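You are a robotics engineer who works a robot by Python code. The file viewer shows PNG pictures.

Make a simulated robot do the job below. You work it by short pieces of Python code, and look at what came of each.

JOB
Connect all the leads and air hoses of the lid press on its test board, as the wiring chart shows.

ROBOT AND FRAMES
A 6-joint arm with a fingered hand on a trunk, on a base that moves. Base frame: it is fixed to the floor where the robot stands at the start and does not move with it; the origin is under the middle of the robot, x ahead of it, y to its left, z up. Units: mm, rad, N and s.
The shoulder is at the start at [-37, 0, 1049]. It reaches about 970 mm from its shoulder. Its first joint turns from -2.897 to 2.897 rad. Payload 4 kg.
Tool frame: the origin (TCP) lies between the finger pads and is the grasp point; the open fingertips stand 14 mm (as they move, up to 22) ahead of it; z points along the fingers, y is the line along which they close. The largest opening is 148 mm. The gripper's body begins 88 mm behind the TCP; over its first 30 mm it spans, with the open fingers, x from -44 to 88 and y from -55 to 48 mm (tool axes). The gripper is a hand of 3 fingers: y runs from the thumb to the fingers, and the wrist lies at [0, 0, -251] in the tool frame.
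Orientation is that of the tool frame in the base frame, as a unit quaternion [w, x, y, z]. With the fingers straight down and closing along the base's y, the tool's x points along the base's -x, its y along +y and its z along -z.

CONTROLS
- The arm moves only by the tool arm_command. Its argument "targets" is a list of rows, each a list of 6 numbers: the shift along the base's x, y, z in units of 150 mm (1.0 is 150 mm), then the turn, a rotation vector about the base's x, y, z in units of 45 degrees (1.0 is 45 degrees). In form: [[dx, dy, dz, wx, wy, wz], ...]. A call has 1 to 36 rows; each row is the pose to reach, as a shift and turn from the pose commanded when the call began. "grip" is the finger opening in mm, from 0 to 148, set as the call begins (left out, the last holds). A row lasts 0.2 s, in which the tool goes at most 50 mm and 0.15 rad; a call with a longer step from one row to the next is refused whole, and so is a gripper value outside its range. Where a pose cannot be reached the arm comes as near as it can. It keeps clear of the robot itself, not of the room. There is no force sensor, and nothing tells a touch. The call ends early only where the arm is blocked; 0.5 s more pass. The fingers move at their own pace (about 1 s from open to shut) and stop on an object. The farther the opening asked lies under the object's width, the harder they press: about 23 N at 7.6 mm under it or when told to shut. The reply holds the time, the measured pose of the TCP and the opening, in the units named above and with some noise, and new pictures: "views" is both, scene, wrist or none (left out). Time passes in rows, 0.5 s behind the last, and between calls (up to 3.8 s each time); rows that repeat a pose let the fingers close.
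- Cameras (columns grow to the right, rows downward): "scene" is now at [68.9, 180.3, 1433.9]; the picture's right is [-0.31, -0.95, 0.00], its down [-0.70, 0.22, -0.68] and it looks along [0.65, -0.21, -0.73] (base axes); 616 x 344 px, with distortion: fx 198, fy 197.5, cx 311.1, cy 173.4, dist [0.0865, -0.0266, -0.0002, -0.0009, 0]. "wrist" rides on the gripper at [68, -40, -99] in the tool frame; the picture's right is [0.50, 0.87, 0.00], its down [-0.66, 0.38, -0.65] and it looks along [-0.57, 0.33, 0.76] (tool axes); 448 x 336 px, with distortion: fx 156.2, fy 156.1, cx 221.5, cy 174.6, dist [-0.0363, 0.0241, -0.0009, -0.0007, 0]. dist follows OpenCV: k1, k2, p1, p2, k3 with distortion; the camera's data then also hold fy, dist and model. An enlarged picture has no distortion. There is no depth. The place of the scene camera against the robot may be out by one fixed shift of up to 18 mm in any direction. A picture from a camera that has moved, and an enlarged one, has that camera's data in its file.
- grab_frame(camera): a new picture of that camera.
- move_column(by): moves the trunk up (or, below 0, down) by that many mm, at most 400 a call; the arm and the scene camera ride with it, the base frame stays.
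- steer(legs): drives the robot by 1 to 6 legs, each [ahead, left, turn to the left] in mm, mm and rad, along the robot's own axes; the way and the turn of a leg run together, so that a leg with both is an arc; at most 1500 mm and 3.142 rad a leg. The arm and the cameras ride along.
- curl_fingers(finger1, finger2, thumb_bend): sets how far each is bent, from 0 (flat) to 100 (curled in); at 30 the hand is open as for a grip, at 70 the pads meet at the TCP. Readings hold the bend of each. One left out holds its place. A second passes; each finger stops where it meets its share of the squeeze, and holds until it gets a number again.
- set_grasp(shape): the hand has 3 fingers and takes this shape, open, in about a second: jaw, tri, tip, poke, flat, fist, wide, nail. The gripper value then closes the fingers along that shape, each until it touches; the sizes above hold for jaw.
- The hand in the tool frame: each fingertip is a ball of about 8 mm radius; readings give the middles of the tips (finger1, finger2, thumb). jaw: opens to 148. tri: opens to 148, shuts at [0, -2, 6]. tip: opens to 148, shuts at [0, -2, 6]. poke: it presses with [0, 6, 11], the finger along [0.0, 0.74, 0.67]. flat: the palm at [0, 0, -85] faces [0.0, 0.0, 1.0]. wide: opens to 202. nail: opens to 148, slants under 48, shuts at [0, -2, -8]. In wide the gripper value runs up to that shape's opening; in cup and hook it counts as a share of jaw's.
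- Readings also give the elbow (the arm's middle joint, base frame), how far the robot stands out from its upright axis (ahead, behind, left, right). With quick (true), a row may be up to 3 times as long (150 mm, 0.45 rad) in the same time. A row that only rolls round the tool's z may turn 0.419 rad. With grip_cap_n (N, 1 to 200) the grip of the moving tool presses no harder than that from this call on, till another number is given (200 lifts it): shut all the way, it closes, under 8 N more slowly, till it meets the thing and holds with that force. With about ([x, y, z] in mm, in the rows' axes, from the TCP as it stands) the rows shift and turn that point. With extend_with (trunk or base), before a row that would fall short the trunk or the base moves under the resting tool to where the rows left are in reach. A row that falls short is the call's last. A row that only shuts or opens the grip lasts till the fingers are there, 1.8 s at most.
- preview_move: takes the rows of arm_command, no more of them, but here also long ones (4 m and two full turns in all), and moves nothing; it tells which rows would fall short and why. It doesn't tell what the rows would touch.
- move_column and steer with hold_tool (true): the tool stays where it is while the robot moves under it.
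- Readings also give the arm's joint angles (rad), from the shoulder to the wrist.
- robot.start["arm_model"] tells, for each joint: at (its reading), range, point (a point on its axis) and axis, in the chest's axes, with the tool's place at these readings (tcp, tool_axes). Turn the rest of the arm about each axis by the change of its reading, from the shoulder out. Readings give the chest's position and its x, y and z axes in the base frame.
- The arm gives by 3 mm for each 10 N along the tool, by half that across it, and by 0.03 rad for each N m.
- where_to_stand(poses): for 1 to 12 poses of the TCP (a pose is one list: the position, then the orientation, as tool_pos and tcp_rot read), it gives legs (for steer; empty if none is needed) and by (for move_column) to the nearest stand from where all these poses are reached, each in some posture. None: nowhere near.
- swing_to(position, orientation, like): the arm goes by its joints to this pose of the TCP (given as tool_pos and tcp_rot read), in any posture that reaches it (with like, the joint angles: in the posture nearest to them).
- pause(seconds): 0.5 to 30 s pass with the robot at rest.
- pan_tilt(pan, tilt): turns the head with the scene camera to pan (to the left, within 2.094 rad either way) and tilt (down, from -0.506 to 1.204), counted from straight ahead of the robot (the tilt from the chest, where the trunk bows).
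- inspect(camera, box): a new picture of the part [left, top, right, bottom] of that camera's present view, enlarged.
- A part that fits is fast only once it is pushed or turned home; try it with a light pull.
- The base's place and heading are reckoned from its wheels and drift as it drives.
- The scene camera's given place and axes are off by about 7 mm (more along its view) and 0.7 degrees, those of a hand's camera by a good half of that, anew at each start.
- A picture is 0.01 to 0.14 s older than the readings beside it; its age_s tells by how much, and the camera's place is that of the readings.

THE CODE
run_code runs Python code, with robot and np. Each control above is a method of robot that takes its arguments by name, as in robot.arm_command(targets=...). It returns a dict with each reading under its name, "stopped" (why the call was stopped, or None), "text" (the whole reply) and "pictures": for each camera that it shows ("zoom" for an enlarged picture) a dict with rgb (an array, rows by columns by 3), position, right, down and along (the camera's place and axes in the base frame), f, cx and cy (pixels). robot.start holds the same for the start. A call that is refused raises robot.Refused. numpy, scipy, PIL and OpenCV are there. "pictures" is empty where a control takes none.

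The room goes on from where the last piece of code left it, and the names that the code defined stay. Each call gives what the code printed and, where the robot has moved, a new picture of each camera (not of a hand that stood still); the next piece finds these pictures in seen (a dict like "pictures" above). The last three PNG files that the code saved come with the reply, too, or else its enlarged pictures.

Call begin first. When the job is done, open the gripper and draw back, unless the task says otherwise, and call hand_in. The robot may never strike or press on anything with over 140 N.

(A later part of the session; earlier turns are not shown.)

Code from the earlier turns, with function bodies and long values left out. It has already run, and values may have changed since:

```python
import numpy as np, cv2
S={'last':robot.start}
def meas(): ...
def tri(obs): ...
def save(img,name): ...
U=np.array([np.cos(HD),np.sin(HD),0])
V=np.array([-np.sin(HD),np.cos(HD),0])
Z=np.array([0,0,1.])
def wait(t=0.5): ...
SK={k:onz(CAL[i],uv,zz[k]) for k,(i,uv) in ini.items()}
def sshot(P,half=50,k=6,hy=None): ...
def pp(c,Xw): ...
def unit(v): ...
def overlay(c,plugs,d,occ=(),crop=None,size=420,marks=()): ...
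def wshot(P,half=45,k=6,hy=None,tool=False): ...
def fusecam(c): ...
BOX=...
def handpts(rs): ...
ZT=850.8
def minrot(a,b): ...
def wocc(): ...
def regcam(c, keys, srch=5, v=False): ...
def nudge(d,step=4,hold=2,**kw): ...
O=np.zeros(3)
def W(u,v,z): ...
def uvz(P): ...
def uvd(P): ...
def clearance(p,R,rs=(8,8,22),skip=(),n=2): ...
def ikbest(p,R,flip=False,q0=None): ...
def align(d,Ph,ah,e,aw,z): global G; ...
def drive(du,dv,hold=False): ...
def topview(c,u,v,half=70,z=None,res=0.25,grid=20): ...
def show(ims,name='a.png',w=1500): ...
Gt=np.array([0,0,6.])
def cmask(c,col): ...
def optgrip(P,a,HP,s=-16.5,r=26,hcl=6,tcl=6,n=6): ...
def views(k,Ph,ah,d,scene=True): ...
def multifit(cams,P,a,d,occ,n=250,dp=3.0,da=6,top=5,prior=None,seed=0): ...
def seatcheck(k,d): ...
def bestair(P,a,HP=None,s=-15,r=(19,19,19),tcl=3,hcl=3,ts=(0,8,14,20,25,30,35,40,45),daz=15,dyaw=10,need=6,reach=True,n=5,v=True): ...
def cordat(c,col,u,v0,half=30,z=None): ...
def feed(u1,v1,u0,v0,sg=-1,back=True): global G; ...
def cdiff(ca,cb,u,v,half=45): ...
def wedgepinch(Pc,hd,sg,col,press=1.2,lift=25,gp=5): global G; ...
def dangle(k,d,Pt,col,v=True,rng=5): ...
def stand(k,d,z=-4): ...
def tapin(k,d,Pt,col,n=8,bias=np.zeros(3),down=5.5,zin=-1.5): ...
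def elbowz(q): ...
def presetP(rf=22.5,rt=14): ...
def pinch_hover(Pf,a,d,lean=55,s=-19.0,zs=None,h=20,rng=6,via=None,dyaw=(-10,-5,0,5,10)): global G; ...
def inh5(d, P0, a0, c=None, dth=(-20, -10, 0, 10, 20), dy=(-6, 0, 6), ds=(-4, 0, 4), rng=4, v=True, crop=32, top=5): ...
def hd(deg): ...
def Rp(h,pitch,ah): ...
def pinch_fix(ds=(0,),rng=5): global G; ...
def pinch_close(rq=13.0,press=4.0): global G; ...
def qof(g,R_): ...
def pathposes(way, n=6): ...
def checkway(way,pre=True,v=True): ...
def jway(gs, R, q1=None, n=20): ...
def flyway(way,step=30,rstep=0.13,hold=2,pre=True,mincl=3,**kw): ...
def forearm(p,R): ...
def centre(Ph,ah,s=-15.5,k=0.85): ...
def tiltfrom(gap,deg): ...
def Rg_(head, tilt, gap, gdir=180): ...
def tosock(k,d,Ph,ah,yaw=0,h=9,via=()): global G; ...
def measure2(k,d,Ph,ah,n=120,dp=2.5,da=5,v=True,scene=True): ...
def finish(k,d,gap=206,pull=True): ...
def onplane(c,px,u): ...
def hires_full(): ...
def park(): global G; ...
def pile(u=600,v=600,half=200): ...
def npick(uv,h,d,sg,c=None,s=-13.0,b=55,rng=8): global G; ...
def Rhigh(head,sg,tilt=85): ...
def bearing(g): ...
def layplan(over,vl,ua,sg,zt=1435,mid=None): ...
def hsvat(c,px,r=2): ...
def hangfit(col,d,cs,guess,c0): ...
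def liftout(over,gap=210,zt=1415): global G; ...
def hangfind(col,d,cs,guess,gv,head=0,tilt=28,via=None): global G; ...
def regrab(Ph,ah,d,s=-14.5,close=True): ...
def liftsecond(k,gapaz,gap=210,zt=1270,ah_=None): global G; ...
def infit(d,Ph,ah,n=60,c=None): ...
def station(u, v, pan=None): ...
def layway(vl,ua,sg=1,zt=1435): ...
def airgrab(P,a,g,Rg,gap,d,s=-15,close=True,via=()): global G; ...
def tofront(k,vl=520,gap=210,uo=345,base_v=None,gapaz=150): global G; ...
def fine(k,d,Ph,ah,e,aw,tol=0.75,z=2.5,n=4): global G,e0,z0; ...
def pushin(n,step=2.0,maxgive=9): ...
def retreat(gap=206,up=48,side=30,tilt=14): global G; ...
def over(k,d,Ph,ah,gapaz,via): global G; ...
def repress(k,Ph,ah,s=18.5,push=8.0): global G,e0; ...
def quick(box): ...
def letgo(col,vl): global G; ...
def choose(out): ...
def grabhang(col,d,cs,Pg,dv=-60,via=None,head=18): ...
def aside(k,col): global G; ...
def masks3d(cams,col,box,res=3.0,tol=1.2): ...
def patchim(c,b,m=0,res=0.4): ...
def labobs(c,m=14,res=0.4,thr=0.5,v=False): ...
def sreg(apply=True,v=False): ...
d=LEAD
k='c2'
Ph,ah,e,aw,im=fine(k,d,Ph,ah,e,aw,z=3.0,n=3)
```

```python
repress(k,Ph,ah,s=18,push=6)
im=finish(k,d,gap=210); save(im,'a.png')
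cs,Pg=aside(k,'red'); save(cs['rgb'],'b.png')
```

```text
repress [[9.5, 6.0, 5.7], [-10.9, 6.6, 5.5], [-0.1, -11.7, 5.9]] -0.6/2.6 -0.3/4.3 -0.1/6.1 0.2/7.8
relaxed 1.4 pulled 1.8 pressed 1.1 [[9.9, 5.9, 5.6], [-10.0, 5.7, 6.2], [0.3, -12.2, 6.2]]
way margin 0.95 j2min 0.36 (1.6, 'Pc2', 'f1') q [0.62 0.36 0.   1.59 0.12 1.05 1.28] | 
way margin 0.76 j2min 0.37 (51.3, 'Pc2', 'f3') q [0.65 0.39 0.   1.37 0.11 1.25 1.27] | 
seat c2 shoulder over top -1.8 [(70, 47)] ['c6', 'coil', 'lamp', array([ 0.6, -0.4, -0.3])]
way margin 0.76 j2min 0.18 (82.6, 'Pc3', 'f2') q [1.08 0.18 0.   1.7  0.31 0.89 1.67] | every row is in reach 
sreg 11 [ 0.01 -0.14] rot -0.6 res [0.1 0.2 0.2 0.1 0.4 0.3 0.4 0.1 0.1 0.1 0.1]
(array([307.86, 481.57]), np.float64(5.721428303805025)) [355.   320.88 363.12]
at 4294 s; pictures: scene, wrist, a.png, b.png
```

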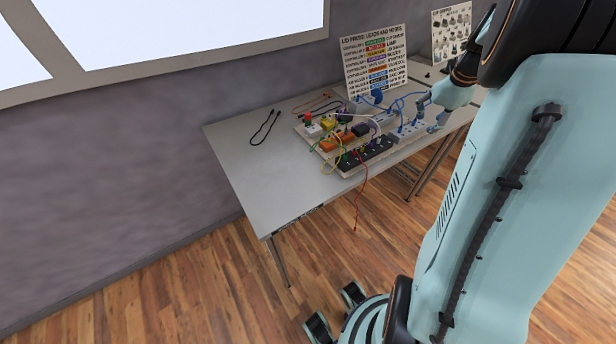

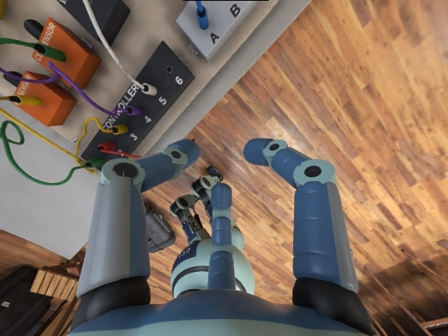

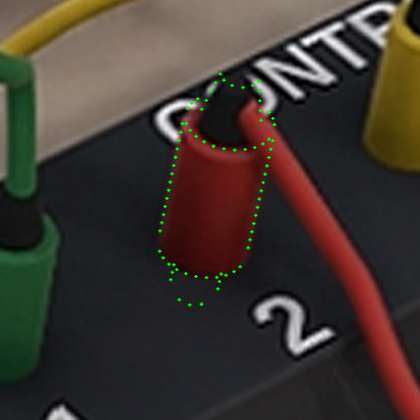

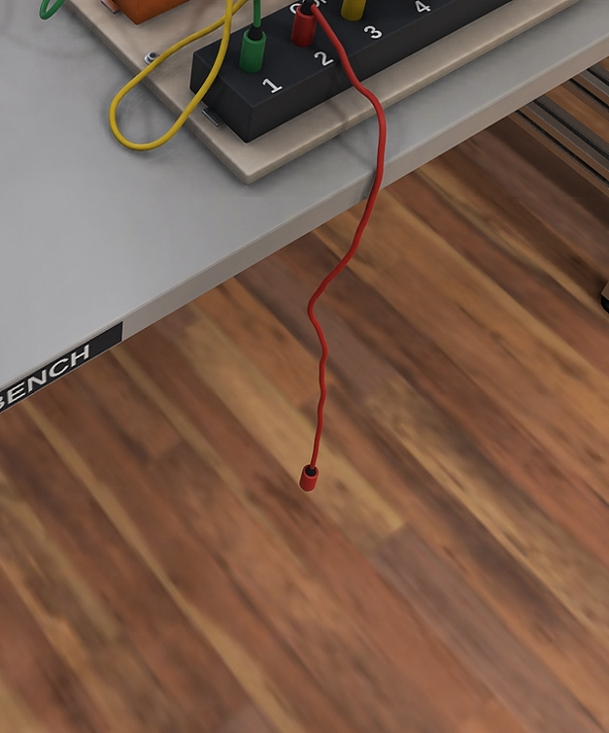

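```python
ray=unit(Pg-cs['position']); Pg2=Pg+ray*((455-Pg[2])/ray[2]); print(uvz(Pg2))
```

```text
[329.92 361.83 455.  ]
at 4294 s; pictures: none, as the robot has not moved
```

```python
Ph,ah,ims,ok=grabhang('red',d,cs,Pg2+[0,0,5],dv=-70); print(ok); show(ims)
```

```text
way margin 0.52 j2min 0.18 (58.4, 'table', 'f3') q [1.05 1.22 0.   1.77 1.67 0.63 1.26] | every row is in reach 
Traceback (most recent call last):
  File "code482", line 10, in grabhang
    u_,v_,z_=uvz(Pg); P,a,HP,im,c0=hangfind(col,d,cs,Pg,W(283,v_+dv,z_+85),head=head,via=via)
                                   ~~~~~~~~^^^^^^^^^^^^^^^^^^^^^^^^^^^^^^^^^^^^^^^^^^^^^^^^^^
  File "code448", line 5, in hangfind
    c0=fusecam(hires_full()); return hangfit(col,d,cs,guess,c0)+(c0,)
                                     ~~~~~~~^^^^^^^^^^^^^^^^^^^
  File "code441", line 7, in hangfit
    o1=wocc(); B=[blob(c0,guess,col,o1),blob(cs,guess,col)]; M,e=tri([(c0,B[0][0]),(cs,B[1][0])]); print('rough',uvz(M),e,[round(float(b[1]),1) for b in B])
                                                                 ~~~^^^^^^^^^^^^^^^^^^^^^^^^^^^^^
  File "code5", line 13, in tri
    A=np.zeros((3,3));b=np.zeros(3);rs=[ray(c,uv) for c,uv in obs]
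                                        ~~~^^^^^^
TypeError: 'numpy.ndarray' object is not callable
at 4299 s; pictures: scene, wrist, 6860_zoom.png, 6861_zoom.png, 6862_zoom.png
```

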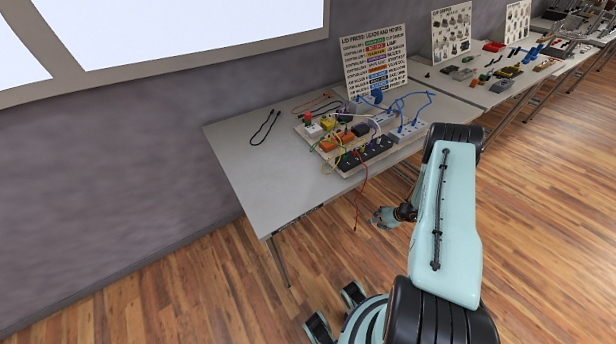

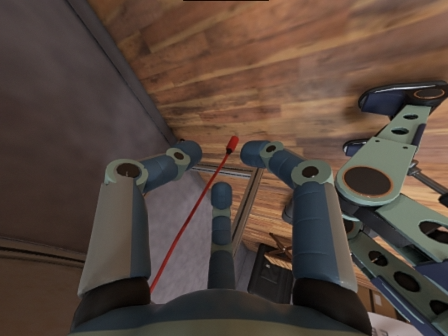

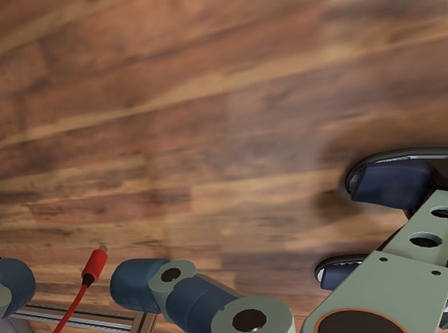

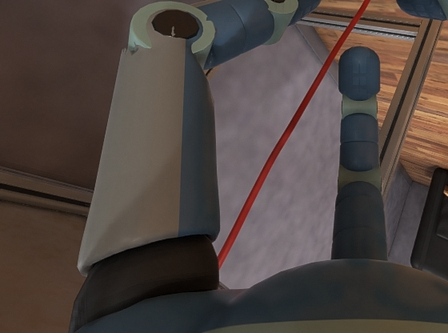

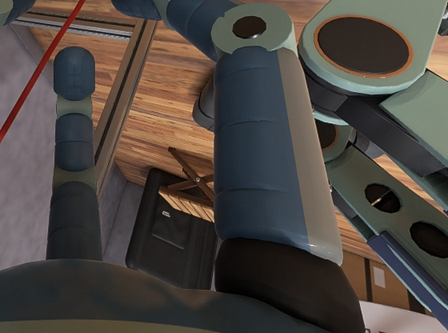

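```python
import linecache,re,ast
def finddef(name):
    out=None
    for i in range(1,600):
        L=linecache.getlines('code%d'%i)
        if not L: continue
        src=''.join(L)
        if 'def %s('%name in src:
            for n_ in ast.parse(src).body:
                if isinstance(n_,ast.FunctionDef) and n_.name==name: out=(i,ast.get_source_segment(src,n_))
    return out
x=finddef('ray'); print(x)
if x: exec(x[1],globals())
```

```text
(5, "def ray(c,uv):\n    n=cv2.undistortPointsIter(np.array([[uv]],float),Kof(c),Dof(c),None,None,(3,100,1e-9))[0,0]\n    d=camR(c)@np.array([n[0],n[1],1.]); return np.array(c['position'],float),d/np.linalg.norm(d)")
at 4299 s; pictures: none, as the robot has not moved
```

```python
def grabhere(col,d,cs,Pg):
    c0=fusecam(hires_full()); P,a,HP,im=hangfit(col,d,cs,Pg,c0)
    assert a[2]<-0.9,'plug not upright'
    g,out=optgrip(P,a,HP,s=-15,hcl=12,tcl=8,n=8); x=choose(out); print('take',x[:6])
    Ph,ah,ims,ok=airgrab(P,a,g,x[-1],x[5]%360,d,s=-15)
    return Ph,ah,[im]+ims,ok
Ph,ah,ims,ok=grabhere('red',d,cs,Pg2); print(ok); show(ims)
```

```text
rough [333.4  356.39 442.99] [0.2, 0.2] [5.8, 5.9]
blobs [6.6, 6.0] [333.31 356.31 442.63] [0.02, 0.02]
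air [332.87 355.3  434.52] [ 0.   -0.03 -1.  ] pitch 88 [1.16, 1.16] [(77, 65), (73, 46)]
[334. 358. 484.] 1.8 | [335. 357. 498.] 2.7 | [337. 357. 512.] 1.8 | [338. 358. 526.] 2.3 | [339. 358. 540.] 3.1 | [341. 359. 554.] 3.1 | [342. 361. 568.] 2.9 | [343. 361. 582.] 3.1 | [344. 362. 596.] 2.9 | [347. 364. 609.] 3.0 | [347. 366. 623.] 3.4 | [348. 367. 637.] 3.9 | [348. 368. 651.] 4.0 | [343. 375. 662.] -3.7 | [339. 381. 674.] -3.7 | [335. 388. 686.] -3.7 | 
take (22, np.int64(340), -135, 13.8, (101.7, 'apron', 'wrist'), -153)
way margin 0.61 j2min 1.24 (132.3, 'table', 'wrist') q [0.88 1.45 0.   1.64 2.02 0.53 1.07] | every row is in reach 
one [ 6.2  0.2 20.8] [0.38 0.13 0.91] th 66 at tips: s -16.2 [ 0.  -1.9] [(76, 65)] sc 7.9
closed [[11.2, 6.2, 4.5], [-10.4, 5.8, 4.0], [-0.4, -11.8, 4.2]] [12.8 11.9 11.8]
one [ 2.5  1.9 19.2] [0.24 0.05 0.97] th 76 at tips: s -13.6 [-0.7  1.2] [(19, 17)] sc 4.1
inside [4.91 7.47 5.49]
True
at 4307 s; pictures: scene, wrist, a.png
```

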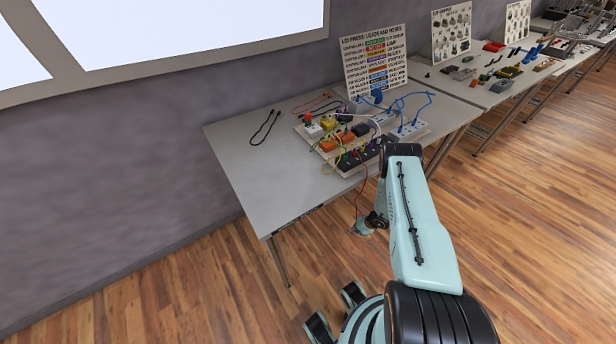

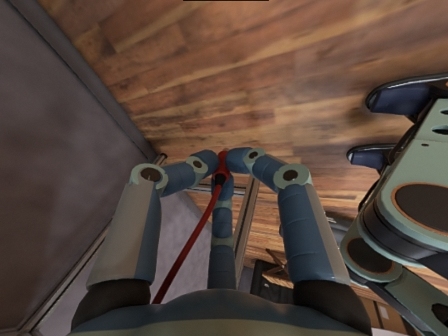

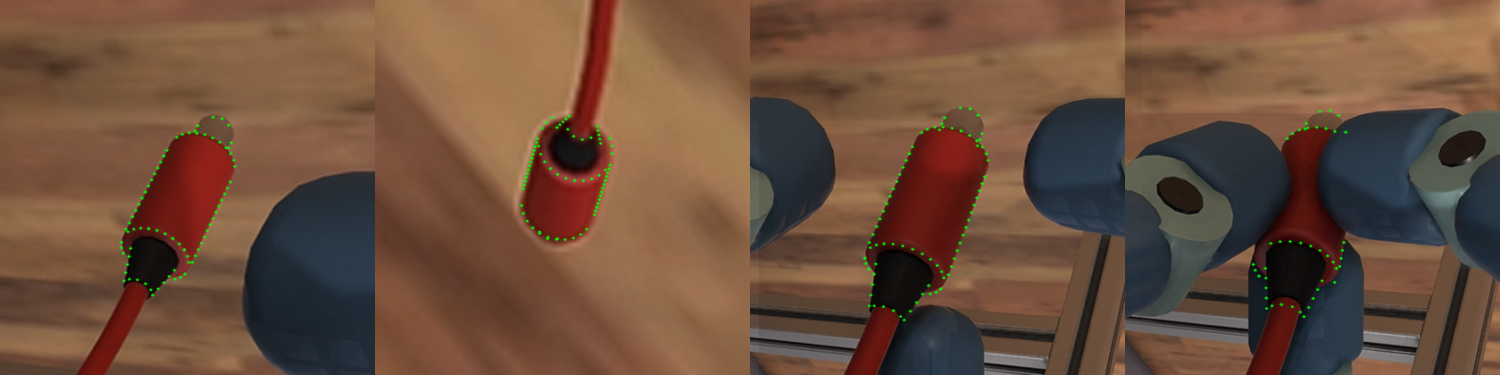

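```python
liftsecond('c2',140)
g=W(520,400,1230); flyway(jway([g],Rg_(bearing(g),30,210,135-bearing(g))),step=30,hold=1,verbose=False)
drive(95,0,hold=True); sreg()
k='lamp'
a0=unit(ah+[0,0,0.5]); Ph,ah,im=infit(d,Gt+15*a0,a0); save(im,'a.png')
T=np.array(S['last']['fingertips'])
for ga in range(100,181,10):
    R1=Rg_(0,0,210,ga); Ri=minrot(R1@ah,-Z)@R1
    az=[int(np.degrees(np.arctan2(*uvd(Ri@t)[1::-1]))) for t in T]
    print(ga,az,clearance(SK[k]-Ri@Ph,Ri,np.hypot(T[:,0],T[:,1]),n=3),ikbest(SK[k]-Ri@Ph,Ri)[1:])
cs=sshot(SK[k]+[0,0,20],55,6,45); save(cs['rgb'],'b.png')
```

```text
way margin 0.50 j2min 0.96 (87.5, 'table', 'wrist') q [0.95 0.96 0.   2.07 1.82 0.51 1.2 ] | every row is in reach 
way margin 0.34 j2min -0.15 (43.5, 'table', 'f3') q [ 0.86 -0.15  0.    2.01  0.21  0.88  2.33] | every row is in reach 
way margin 0.57 j2min -0.20 (178.6, 'Pc2', 'f3') q [ 0.7  -0.18  0.    1.56  0.2   1.01  1.05] | every row is in reach 
at [ 430.    377.56 1270.  ] err [ 1.27  0.05 -1.92] grip 15.2 q [ 0.69 -0.18  0.    1.57  0.2   1.01  1.05]
way margin 0.95 j2min -0.17 (288.0, 'Pc1', 'f2') q [0.53 0.04 0.   1.36 0.13 1.06 1.31] | every row is in reach 
None ['robot x, y, heading: [276.6, 596.1, -0.229]']
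chest [  52.18  644.88 1058.6 ] tool [ 519.33  400.58 1236.  ]
sreg 11 [ 1.76 -0.05] rot 0.0 res [0.1 0.2 0.2 0.  0.6 0.2 0.4 0.1 0.1 0.  0. ]
in hand [ 1.   1.9 20.3] [0.18 0.07 0.98] th 79 s [-14.1 -17.5 -17. ] [(37, 34)] [5.7, 5.7, 5.7, 3.9] [[9.7, 5.2, 4.1], [-10.2, 5.0, 4.3], [-0.4, -11.8, 4.2]]
100 [-78, 153, 45] [(-9.8, 'tower', 'f3'), (3.8, 'lamp', 'f1'), (23.8, 'Pkey', 'f1')] (np.float64(9.51365660289381e-16), np.float64(0.4628304854996971))
110 [-68, 163, 55] [(-5.8, 'tower', 'f3'), (3.8, 'lamp', 'f1'), (28.9, 'Pkey', 'f1')] (np.float64(1.8275074693914006e-15), np.float64(0.40361004756383434))
120 [-58, 173, 65] [(-0.6, 'tower', 'f3'), (3.8, 'lamp', 'f1'), (34.9, 'board', 'f1')] (np.float64(2.506114424378919e-15), np.float64(0.3522684179252231))
130 [-48, -176, 75] [(-2.0, 'tower', 'f1'), (3.8, 'lamp', 'f1'), (34.9, 'board', 'f1')] (np.float64(1.5253685539754157e-15), np.float64(0.31340731602207084))
140 [-38, -166, 85] [(-6.1, 'tower', 'f1'), (3.8, 'lamp', 'f1'), (34.9, 'board', 'f1')] (np.float64(1.5817899678129538e-15), np.float64(0.2920822076143713))
150 [-28, -156, 95] [(-9.8, 'tower', 'f1'), (3.8, 'lamp', 'f1'), (34.9, 'board', 'f1')] (np.float64(8.679053119740433e-16), np.float64(0.29191677083741996))
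160 [-18, -146, 105] [(-9.8, 'tower', 'f1'), (3.8, 'lamp', 'f1'), (34.9, 'board', 'f1')] (np.float64(1.2466674718257027e-15), np.float64(0.3129414166385932))
170 [-8, -136, 115] [(-9.8, 'tower', 'f1'), (3.8, 'lamp', 'f1'), (34.9, 'board', 'f1')] (np.float64(2.02647379226113e-15), np.float64(0.3515724063561739))
180 [1, -126, 125] [(-9.8, 'tower', 'f1'), (3.8, 'lamp', 'f1'), (34.9, 'board', 'f1')] (np.float64(1.0852163776834362e-15), np.float64(0.4027587560255459))
at 4321 s; pictures: scene, wrist, a.png, b.png
```

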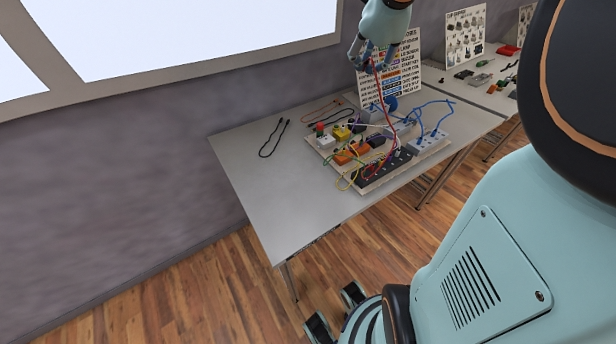

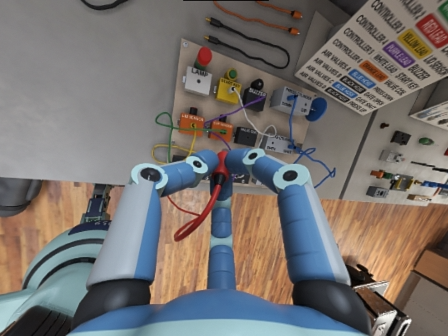

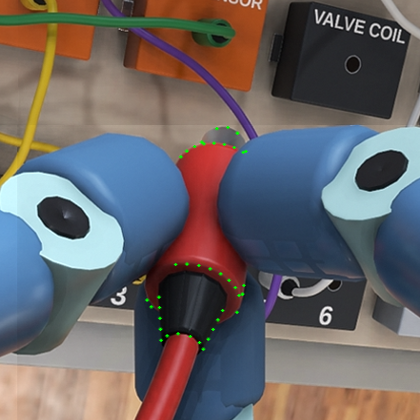

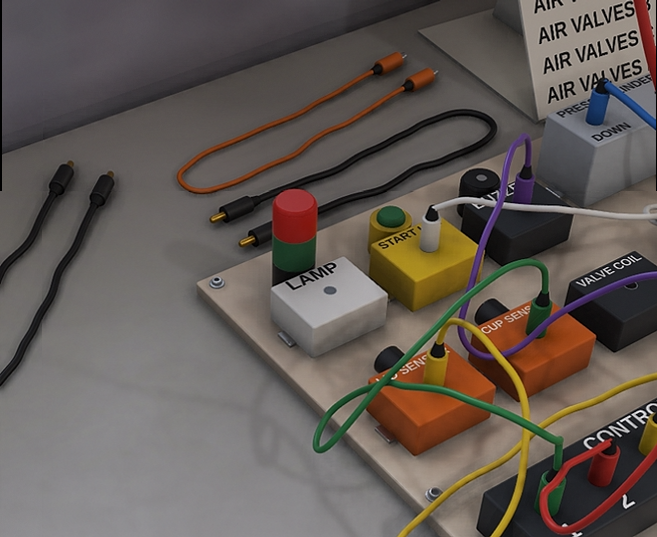

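```python
for n_ in ['BOX','BOXES','OBS','CYL','CYLS']:
    if n_ in globals(): print(n_,globals()[n_])
print(uvz(SK['lamp']))
```

```text
        dd=np.c_[np.maximum(0,np.maximum(b[0]-Q[:,0],Q[:,0]-b[1])),np.maximum(0,np.maximum(b[2]-Q[:,1],Q[:,1]-b[3])),np.maximum(0,np.maximum(Q[:,2]-b[4],(b[5] if len(b)>5 else -1e4)-Q[:,2]))]
        d_=np.linalg.norm(dd,axis=1)-rad; j=d_.argmin(); res.append((round(float(d_[j]),1),k,H[j][2]))
    return sorted(res)[:n]

BOX {'ctrl': (411.5, 470.0, 167.0, 423.0, 899.6, 850.0), 'valves': (410.5, 468.0, -42.4, 134.0, 899.6, 850.0), 'gate': (537.0, 590.0, 16.0, 134.0, 900.3, 850.0), 'press': (676.0, 730.0, 16.0, 134.0, 922.0, 850.0), 'grod': (557.0, 569.0, -22.0, 16.0, 888.0, 850.0), 'gplate': (541.0, 583.0, -26.0, -19.0, 903.0, 850.0), 'prod': (697.0, 709.0, -22.0, 16.0, 905.0, 850.0), 'disc': (660.0, 746.0, -30.0, -17.0, 953.0, 850.0), 'tower': (705.0, 735.0, 366.0, 398.0, 950.0, 850.0), 'button': (706.0, 735.0, 280.0, 308.0, 901.0, 850.0), 'buzzer': (706.0, 735.0, 190.0, 218.0, 899.0, 850.0), 's1': (590.0, 612.0, 373.0, 394.0, 888.0, 850.0), 's2': (590.0, 612.0, 284.0, 305.0, 888.0, 850.0), 'board': (390, 750, -57.5, 437, 863.4, 850.0), 'table': (352, 1020, -410, 785, 851.0, 821.0), 'chart': (765.0, 900.0, -365.0, 60.0, 1200.0, 850.0), 'lid': (538.1974970864158, 590.1974970864158, 351.70002215985903, 415.70002215985903, 894.5, 850.0), 'cup': (537.9383275809145, 589.9383275809145, 262.296748242474, 326.296748242474, 894.5, 850.0), 'coil': (537.8842345230801, 589.8842345230801, 172.62731188611934, 236.62731188611934, 894.5, 850.0), 'lamp': (652.6827643475539, 704.6827643475539, 351.3419639285586, 415.3419639285586, 894.5, 850.0), 'key': (652.5258234410126, 704.5258234410126, 261.7859210224968, 325.7859210224968, 894.5, 850.0), 'buzz':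 (652.1785702158452, 704.1785702158452, 172.11874528079474, 236.11874528079474, 894.5, 850.0), 'legR': (365, 440, -340, -250, 850.0, 0.0), 'legL': (365, 440, 610, 700, 850.0, 0.0), 'apron': (385, 1000, -380, 760, 830.0, 760.0)}
[678.68 383.34 894.1 ]
at 4321 s; pictures: none, as the robot has not moved
```

```python
cw=wshot(W(715,383,920),60,6,60)
def redtop(c):
    m=cmask(c,'red'); q=pp(c,W(720,383,940))[0]; n,lab,st,ce=cv2.connectedComponentsWithStats(m); j=min(range(1,n),key=lambda i:np.linalg.norm(ce[i]-q)+(1e3 if st[i,4]<200 else 0)); return ce[j],st[j]
A,B_=redtop(cs),redtop(cw); M,e_=tri([(cs,A[0]),(cw,B_[0])]); print(uvz(M),e_,A[1][2]*np.linalg.norm(M-cs['position'])/cs['f'],B_[1][2]*np.linalg.norm(M-cw['position'])/cw['f'])
save(cw['rgb'],'a.png')
def towercl(p,R,rs,cu=720,cv_=383,r=14.5,top=950):
    H=handpts(rs); Pw=np.array([p+R@h[0] for h in H])-O; Q=np.c_[Pw@U,Pw@V,Pw[:,2]]; rad=np.array([h[1] for h in H])
    dd=np.hypot(np.maximum(0,np.hypot(Q[:,0]-cu,Q[:,1]-cv_)-r),np.maximum(0,Q[:,2]-top))-rad; j=dd.argmin(); return round(float(dd[j]),1),H[j][2]
for ga in range(110,141,5):
    R1=Rg_(0,0,210,ga); Ri=minrot(R1@ah,-Z)@R1
    print(ga,towercl(SK[k]-Ri@Ph,Ri,np.hypot(T[:,0],T[:,1]),*uvz(M)[:2]),towercl(SK[k]-Ri@Ph,Ri,(19,19,19),*uvz(M)[:2]))
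```

```text
[725.57 381.17 927.83] [0.59, 0.59] 33.562529529175436 43.86561338224972
110 (5.5, 'f3') (6.9, 'f3')
115 (8.7, 'f3') (10.1, 'f3')
120 (11.3, 'f3') (12.9, 'f3')
125 (10.8, 'f1') (10.9, 'f1')
130 (8.0, 'f1') (8.2, 'f1')
135 (4.9, 'f1') (5.2, 'f1')
140 (1.8, 'f1') (2.2, 'f1')
at 4321 s; pictures: a.png
```

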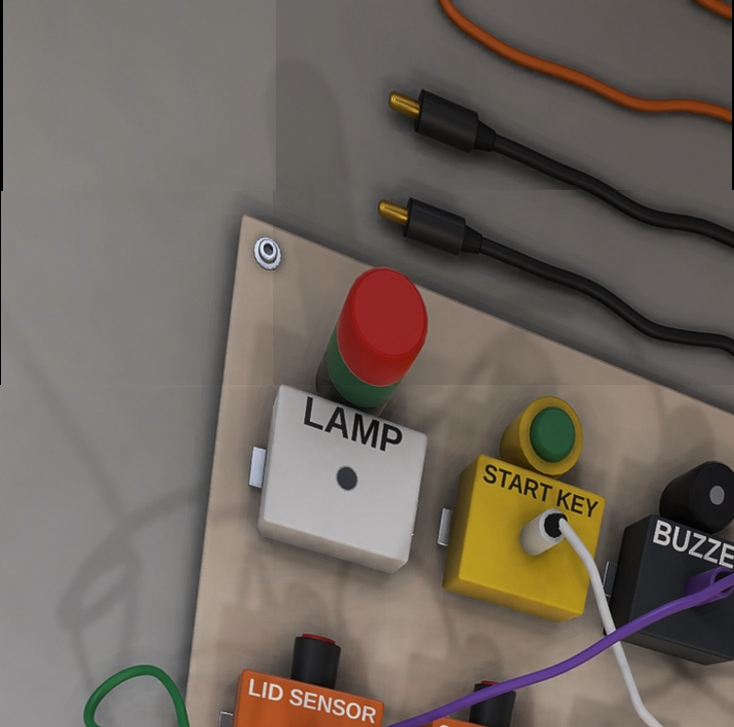

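```python
BOX['tower']=(709.,738.,369.,394.,945.,850.)
over(k,d,Ph,ah,124,[W(620,400,1120),W(665,386,1020)])
Ph,ah,e,aw,im=tosock(k,d,Ph,ah,yaw=0); save(im,'a.png')
```

```text
Traceback (most recent call last):
  File "code527", line 2, in <module>
    over(k,d,Ph,ah,124,[W(620,400,1120),W(665,386,1020)])
    ~~~~^^^^^^^^^^^^^^^^^^^^^^^^^^^^^^^^^^^^^^^^^^^^^^^^^
  File "code471", line 9, in over
    flyway(jway(list(via)+[SK[k]+[0,0,70]],R1),step=25,hold=1)
           ~~~~^^^^^^^^^^^^^^^^^^^^^^^^^^^^^^^
  File "code396", line 4, in jway
    if q1 is None: q1,e,m=ikbest(gs[-1]-R@G,R); assert e<2e-3,('unreachable',e)
                                                       ^^^^^^
AssertionError: ('unreachable', np.float64(0.005680042326873563))
at 4321 s; pictures: none, as the robot has not moved
```

```python
drive(5,-70,hold=True); sreg()
R1=Rg_(0,0,210,124); R1=minrot(R1@ah,-Z)@R1; G=Ph+d['Lp']*ah
for h in (70,35,0): print(h,ikbest(SK[k]+[0,0,h]-R1@G,R1))
```

```text
None ['robot x, y, heading: [273.0, 555.5, -0.229]']
chest [  53.12  608.54 1058.6 ] tool [ 517.58  400.63 1236.2 ]
sreg 11 [-0.43 -0.36] rot 0.5 res [0.1 0.2 0.2 0.1 0.4 0.3 0.2 0.1 0.1 0.1 0.2]
70 (array([0.43, 0.84, 0.  , 0.62, 0.15, 1.7 , 1.61]), np.float64(6.602432515859041e-16), np.float64(0.312094098079968))
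35 (array([0.43, 0.84, 0.  , 0.72, 0.15, 1.59, 1.6 ]), np.float64(6.467509722288528e-16), np.float64(0.4127247363589437))
0 (array([0.42, 0.86, 0.  , 0.79, 0.15, 1.51, 1.59]), np.float64(1.4551621322308396e-15), np.float64(0.49759188874848137))
at 4323 s; pictures: scene, wrist, 6925_zoom.png, 6926_zoom.png, 6927_zoom.png
```

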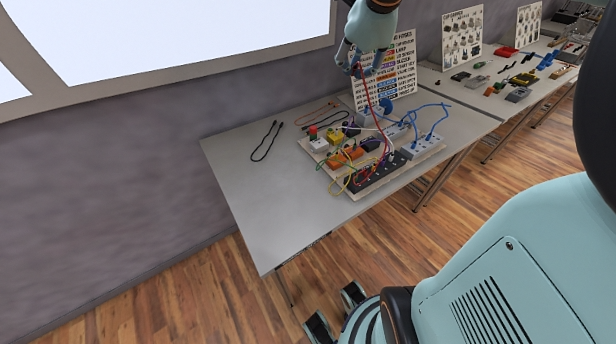

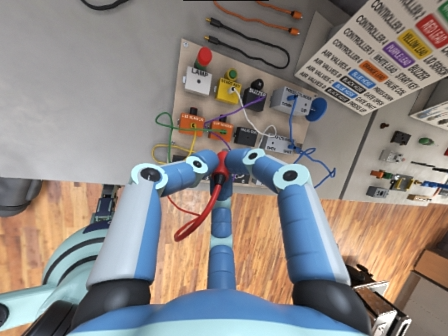

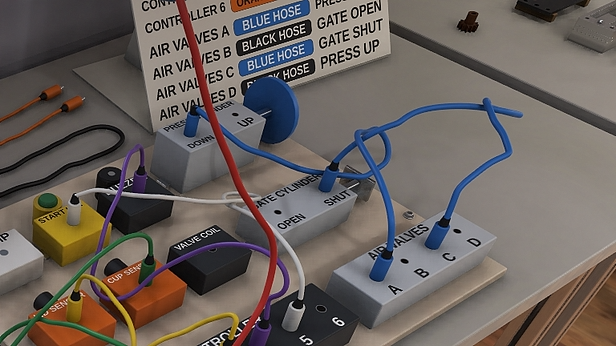

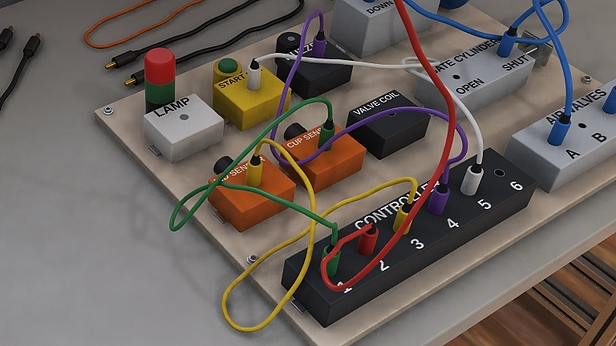

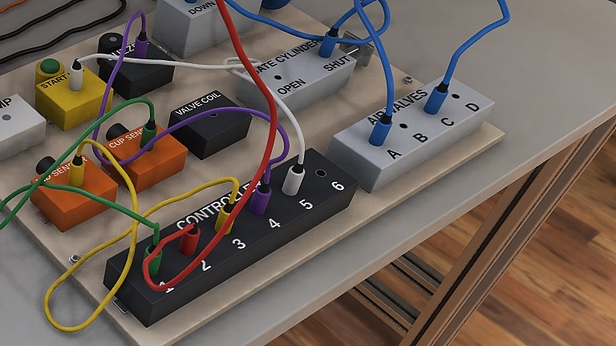

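```python
over(k,d,Ph,ah,124,[W(610,400,1120),W(660,386,1020)])
Ph,ah,e,aw,im=tosock(k,d,Ph,ah,yaw=0); save(im,'a.png')
```

```text
way margin 0.31 j2min -0.21 (39.0, 'tower', 'f1') q [0.43 0.84 0.   0.62 0.15 1.7  1.61] | every row is in reach 
at [678.68 383.34 964.1 ] err [-1.06 -1.25 -2.53] grip 15.1 q [0.43 0.84 0.   0.64 0.15 1.68 1.61]
seat clearance [(3.8, 'lamp', 'f1'), (5.3, 'tower', 'f1'), (34.9, 'board', 'f1')]
TIP [-0.58  2.66  9.  ] axis [-0.1   0.05 -0.99] [(32, 25), (36, 16)] sc [7.1, 7.1, 6.8, 6.0] alt tips [[-2.7, 2.6, 9.5], [-0.7, 4.2, 9.3]] s -15.1
at 4329 s; pictures: scene, wrist, a.png
```

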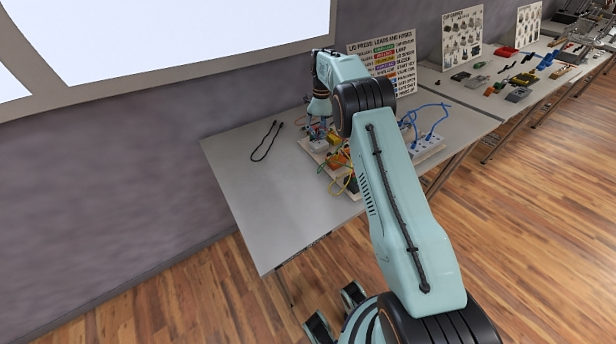

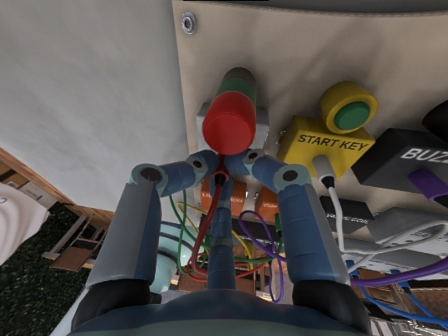

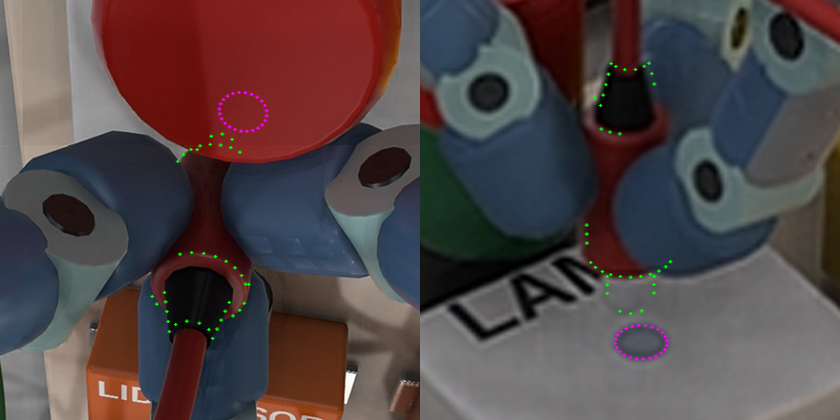

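```python
Ph=np.array([1.0,1.9,20.3]); ah=unit(np.array([0.18,0.07,0.98]))
def smeasure(k,d,Ph,ah,z=None,n=3):
    ms=[meas()]
    for j in range(n-1): wait(0.5); ms.append(meas())
    pm=np.mean([m[0] for m in ms],0); Rm=ms[-1][1]; P0=pm+Rm@Ph; a0=Rm@ah
    if z is not None: P0=P0+[0,0,SK[k][2]+z-(P0+d['Lp']*a0)[2]]
    cs=sshot(SK[k]+[0,0,18],42,6,26); cs,is_=regcam(cs,[k],srch=5); occ=wocc()
    def prior(P,a): return [(P[2]-P0[2])*3]+list((a-a0)*25)
    res=multifit([cs],P0,a0,d,occ,n=40,dp=2.5,da=2,top=3,prior=prior); v_,P1,a1,info=res[0]; e=P1+d['Lp']*a1-SK[k]
    print('tip',uvd(e).round(1),'axis',uvd(a1).round(2),info,'vs FK',uvd(P1-P0).round(1),is_,[round(float(x[0]),1) for x in res])
    th=np.linspace(0,2*np.pi,24,endpoint=False); circ=SK[k]+(d['Rp']+0.45)*(np.outer(np.cos(th),U)+np.outer(np.sin(th),V))
    return e,a1,np.hstack([overlay(cs,[(P1,a1)],d,occ,crop=34,marks=[circ]),overlay(cs,[],d,occ,crop=34,marks=[]) if False else cv2.resize(cs['rgb'],(int(cs['rgb'].shape[1]*420/cs['rgb'].shape[0]),420))])
e,aw,im=smeasure(k,d,Ph,ah); save(im,'a.png')
```

```text
tip [1.3 4.3 7.8] axis [-0.09  0.09 -0.99] [(37, 23)] vs FK [ 2.   2.1 -0. ] ['lamp', array([ 0., -0.,  0.])] [3.4, 3.3, 3.2]
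at 4330 s; pictures: scene, wrist, a.png
```

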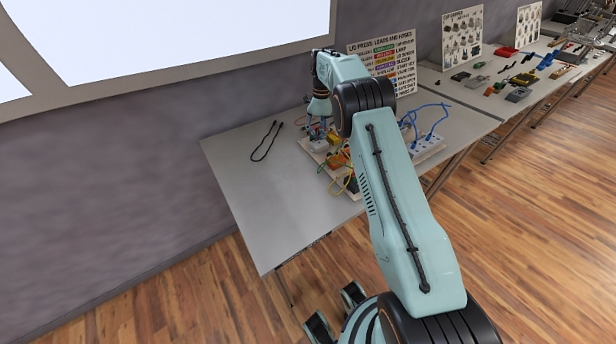

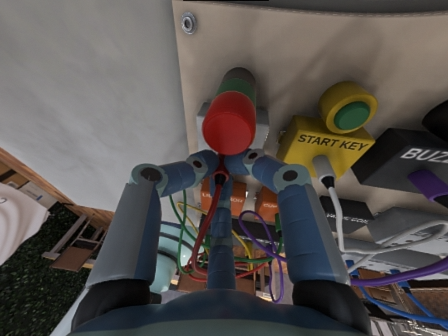

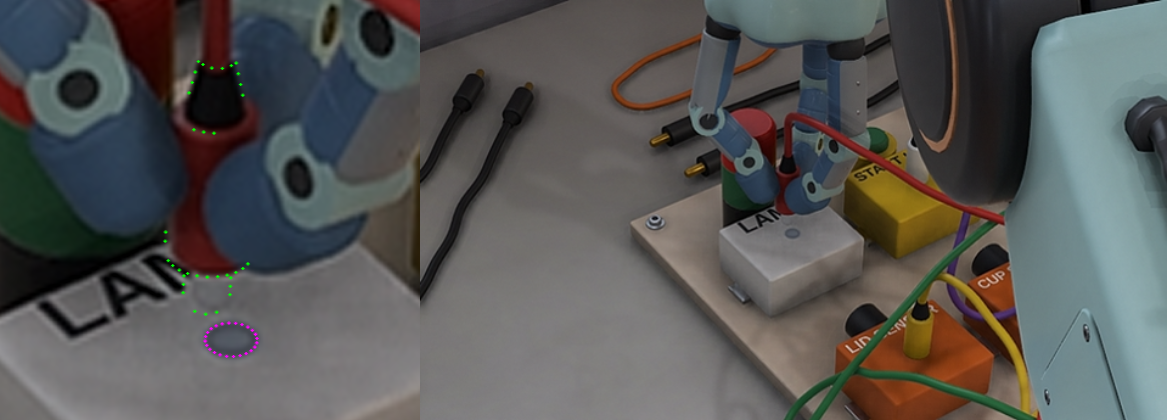

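```python
cw,cs,pt,Rt,occ=views(k,Ph,ah,d); P=pt+Rt@Ph; a=Rt@ah; T=np.array(S['last']['fingertips']); Tw=pt+T@Rt.T
occ=list(occ)+[(W(723,381,930),20.)]
def prior(P_,a_):
    D=np.array([np.linalg.norm(np.cross(t-P_,a_)) for t in Tw]); return list((D-D.mean())*0.2)
res=multifit([cw,cs],P,a,d,occ,n=70,dp=2.5,da=6,top=4,prior=prior)
for x in res: print(round(float(x[0]),1),uvd(x[1]+d['Lp']*x[2]-SK[k]).round(1),uvd(x[2]).round(2),x[3],(Rt.T@(x[1]-pt)).round(1),(Rt.T@x[2]).round(2))
print('hand via camera vs FK',uvd(pt-meas()[0]))
save(np.hstack([overlay(c,[(res[0][1],res[0][2])],d,occ,crop=34) for c in (cw,cs)]),'a.png')
```

```text
7.8 [-0.6  2.2  9. ] [-0.1   0.03 -0.99] [(28, 22), (34, 14)] [ 0.2  1.5 19.3] [0.08 0.08 0.99]
7.6 [-0.4  2.6  8.9] [-0.09  0.04 -0.99] [(26, 21), (35, 14)] [ 0.2  1.2 19.3] [0.08 0.07 0.99]
7.4 [-0.8  3.7  9.3] [-0.11  0.07 -0.99] [(28, 22), (36, 19)] [-0.4  0.5 19.1] [0.05 0.05 1.  ]
5.2 [-0.6  4.6  9.9] [-0.06  0.1  -0.99] [(25, 12), (36, 19)] [-1.1  0.  18.6] [0.09 0.01 1.  ]
hand via camera vs FK [ 0.72  0.05 -0.06]
at 4330 s; pictures: a.png
```

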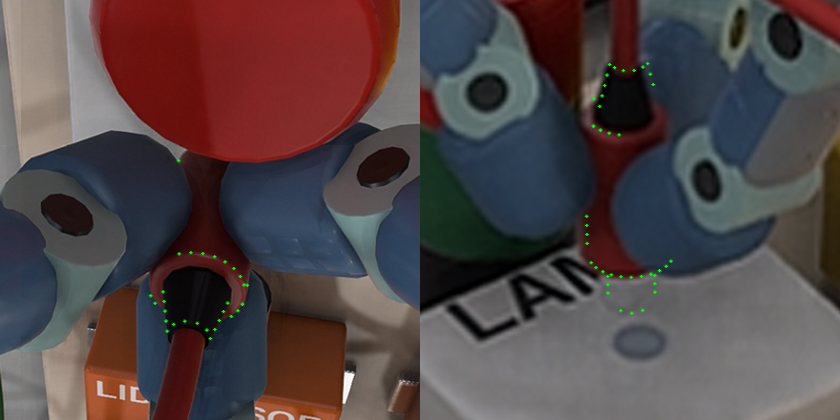

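```python
x=res[0]; Ph=Rt.T@(x[1]-pt); ah=Rt.T@x[2]; e=x[1]+d['Lp']*x[2]-SK[k]; aw=x[2]
align(d,Ph,ah,e,aw,3.0); wait(0.5)
def m3(k,d,Ph,ah,extra,n=40):
    cw,cs,pt,Rt,occ=views(k,Ph,ah,d); P0=pt+Rt@Ph; a0=Rt@ah; occ=list(occ)+extra
    def prior(P_,a_): return list((a_-a0)*8)
    res=multifit([cw,cs],P0,a0,d,occ,n=n,dp=2,da=3,top=3,prior=prior)
    for x in res: print(round(float(x[0]),1),uvd(x[1]+d['Lp']*x[2]-SK[k]).round(1),uvd(x[2]).round(2),x[3],end=' | ')
    print(); x=res[0]; th=np.linspace(0,2*np.pi,24,endpoint=False); circ=SK[k]+(d['Rp']+0.45)*(np.outer(np.cos(th),U)+np.outer(np.sin(th),V))
    return x[1]+d['Lp']*x[2]-SK[k],x[2],np.hstack([overlay(c,[(x[1],x[2])],d,occ,crop=34,marks=[circ]) for c in (cw,cs)])
TW=[(W(723,381,930),20.)]
e,aw,im=m3(k,d,Ph,ah,TW); e2,aw2,im2=smeasure(k,d,Ph,ah); save(np.hstack([im,im2[:,:420]]),'a.png')
```

```text
8.3 [0.7 1.6 3.8] [-0.01  0.02 -1.  ] [(28, 23), (38, 14)] | 8.1 [1.2 1.9 3.8] [-0.    0.02 -1.  ] [(28, 21), (38, 15)] | 7.9 [1.2 2.1 3.8] [-0.    0.03 -1.  ] [(28, 21), (39, 15)] | 
tip [2.5 1.  2.5] axis [ 0.  0. -1.] [(37, 23)] vs FK [ 2.6 -0.9 -0. ] [] [3.9, 3.9, 3.8]
at 4334 s; pictures: scene, wrist, a.png
```

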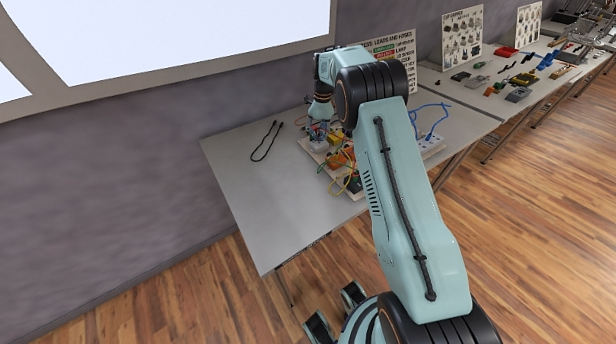

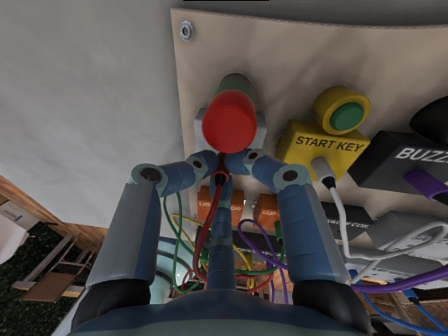

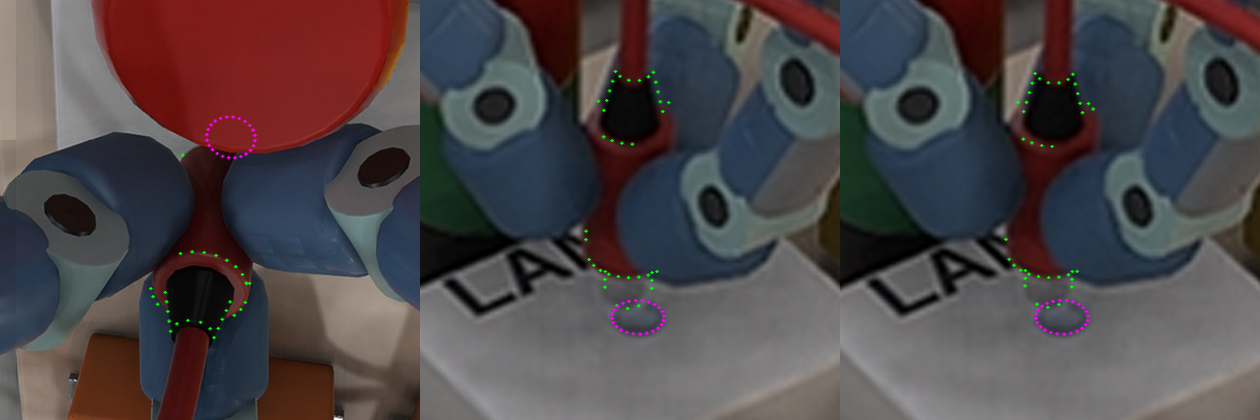

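```python
nudge(-1.4*U-1.6*V,hold=3)
e,aw,im=m3(k,d,Ph,ah,TW); save(im,'a.png')
ms=[meas()[0]]
for j in range(2): wait(0.5); ms.append(meas()[0])
pm=np.mean(ms,0); e0=pm-S['p']; z0=pm[2]-e[2]; print(uvd(e))
```

```text
7.8 [-0.1  0.   3.6] [-0.    0.05 -1.  ] [(28, 19), (40, 17)] | 7.7 [-0.  -0.1  3.6] [ 0.    0.05 -1.  ] [(25, 21), (41, 21)] | 7.5 [-0.3  0.1  3.6] [-0.01  0.05 -1.  ] [(29, 16), (39, 17)] | 
[-0.11  0.05  3.62]
at 4336 s; pictures: scene, wrist, a.png
```

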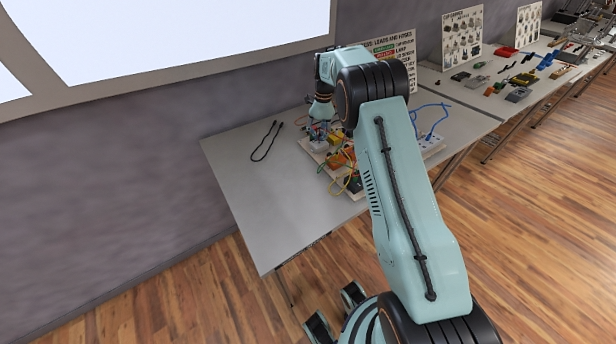

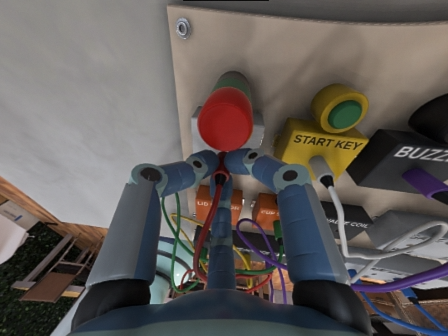

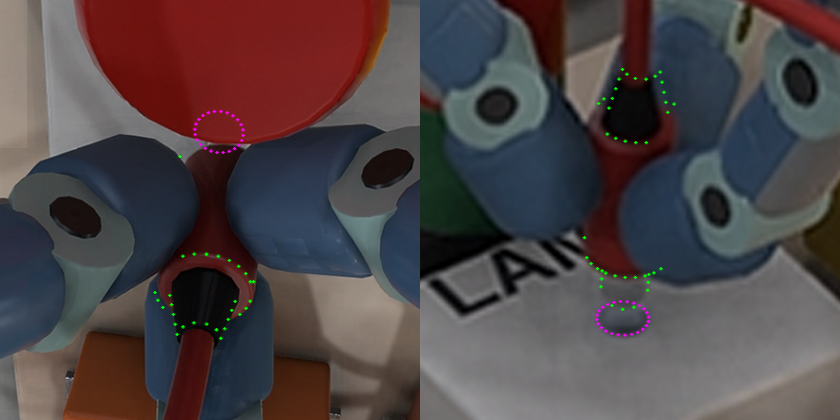

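```python
ok=pushin(13,2.0,8)
c=sshot(SK[k]+[0,0,18],42,6,26); save(c['rgb'],'a.png')
```

```text
depth/give -0.8/-0.8 -0.0/0.4 1.4/1.0 2.9/1.5 3.3/3.1 3.6/4.8 6.0/4.4 7.0/5.4 9.0/5.4 9.0/7.4 9.1/9.3 side [-0.3 -0.6] [[10.0, 6.0, 4.2], [-10.7, 4.7, 3.4], [-0.4, -11.8, 4.2]]
at 4353 s; pictures: scene, wrist, a.png
```

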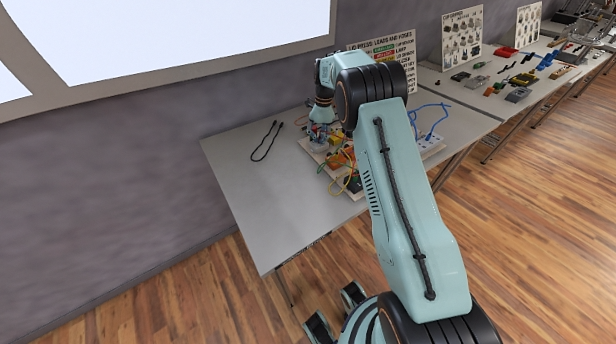

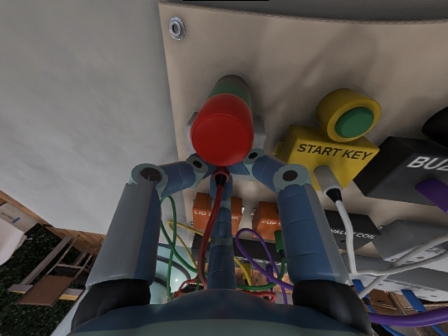

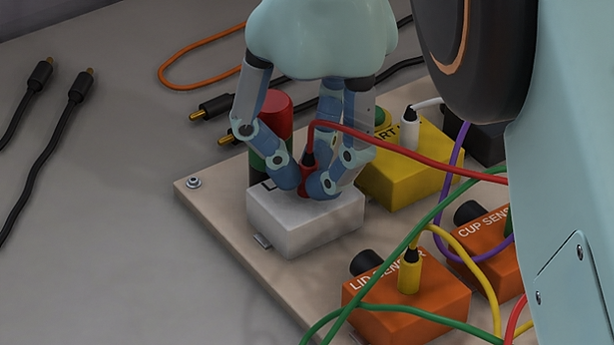

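```python
repress(k,Ph,ah,s=18.5,push=8)
im=finish(k,d,gap=210); save(im,'a.png')
```

```text
repress [[9.7, 5.9, 4.7], [-9.3, 4.6, 4.9], [-0.7, -13.4, 4.9]] 0.1/1.9 1.5/2.5 1.7/4.3 2.0/6.0 1.8/8.2
relaxed 0.9 pulled 1.1 pressed -0.8 [[9.7, 5.9, 4.7], [-8.5, 4.6, 4.2], [-0.4, -13.0, 3.8]]
way margin 0.93 j2min 0.52 (1.4, 'Plamp', 'f3') q [0.4  0.52 0.   1.3  0.09 1.01 1.6 ] | 
way margin 0.92 j2min 0.48 (39.8, 'tower', 'f3') q [0.44 0.48 0.   1.2  0.11 1.05 1.56] | 
seat lamp shoulder over top -0.5 [(74, 43)] []
at 4378 s; pictures: scene, wrist, a.png
```

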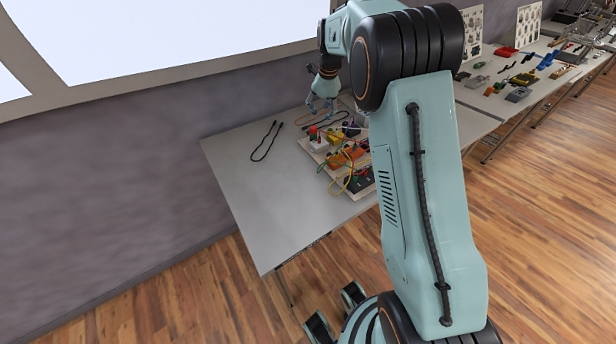

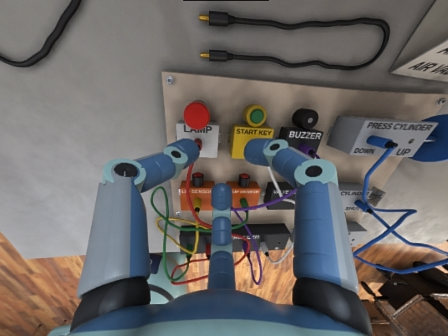

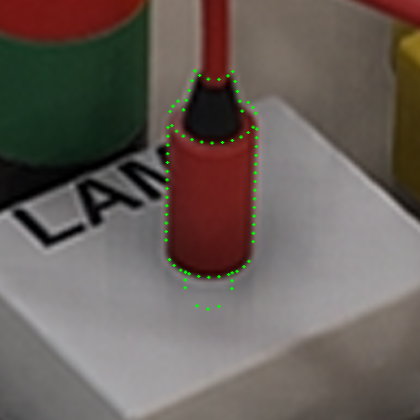

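```python
park(); sreg()
c=sshot(W(850,380,ZT),110,4,60); save(topview(c,850,380,380,res=0.8,grid=50),'a.png'); save(c['rgb'],'b.png')
print(S['last']['text'][-900:])
```

```text
way margin 0.88 j2min 0.03 (75.8, 'tower', 'f3') q [0.87 0.03 0.   1.69 0.25 0.88 0.87] | 
sreg 11 [ 0.02 -0.05] rot -0.2 res [0.1 0.2 0.3 0.2 0.1 0.3 0.2 0.1 0.1 0.1 0.2]
clock: 4380.3
tool_pos: [531.9, 113.1, 1132.6]
tcp_rot: [0.139, 0.947, -0.236, 0.167]
grip_width: 40.6
shape: jaw
bend: [59.0, 59.0, 59.0]
fingertips: [[25.2, 15.3, 5.4], [-24.1, 14.6, 6.4], [0.2, -29.0, 6.1]]
joint angles: [0.878, 0.021, 0.0, 1.705, 0.251, 0.874, 0.869]
elbow: [320.1, 507.9, 1413.2]
joints allow a turn about the tool's z of: [2.094, -3.84]
trunk travel left (down, up): [-205.0, 112.0]
robot x, y, heading: [273.0, 555.3, -0.229]
stands out: [417.0, 308.0, 359.0, 412.0]
chest position: [206.0, 571.3, 1058.6]
chest axes: [[0.9582, -0.2247, -0.1771], [0.2283, 0.9736, 0.0], [0.1725, -0.0404, 0.9842]]
head pan, tilt: [-0.6, 0.848]
at 4380 s; pictures: scene, wrist, a.png, b.png
```

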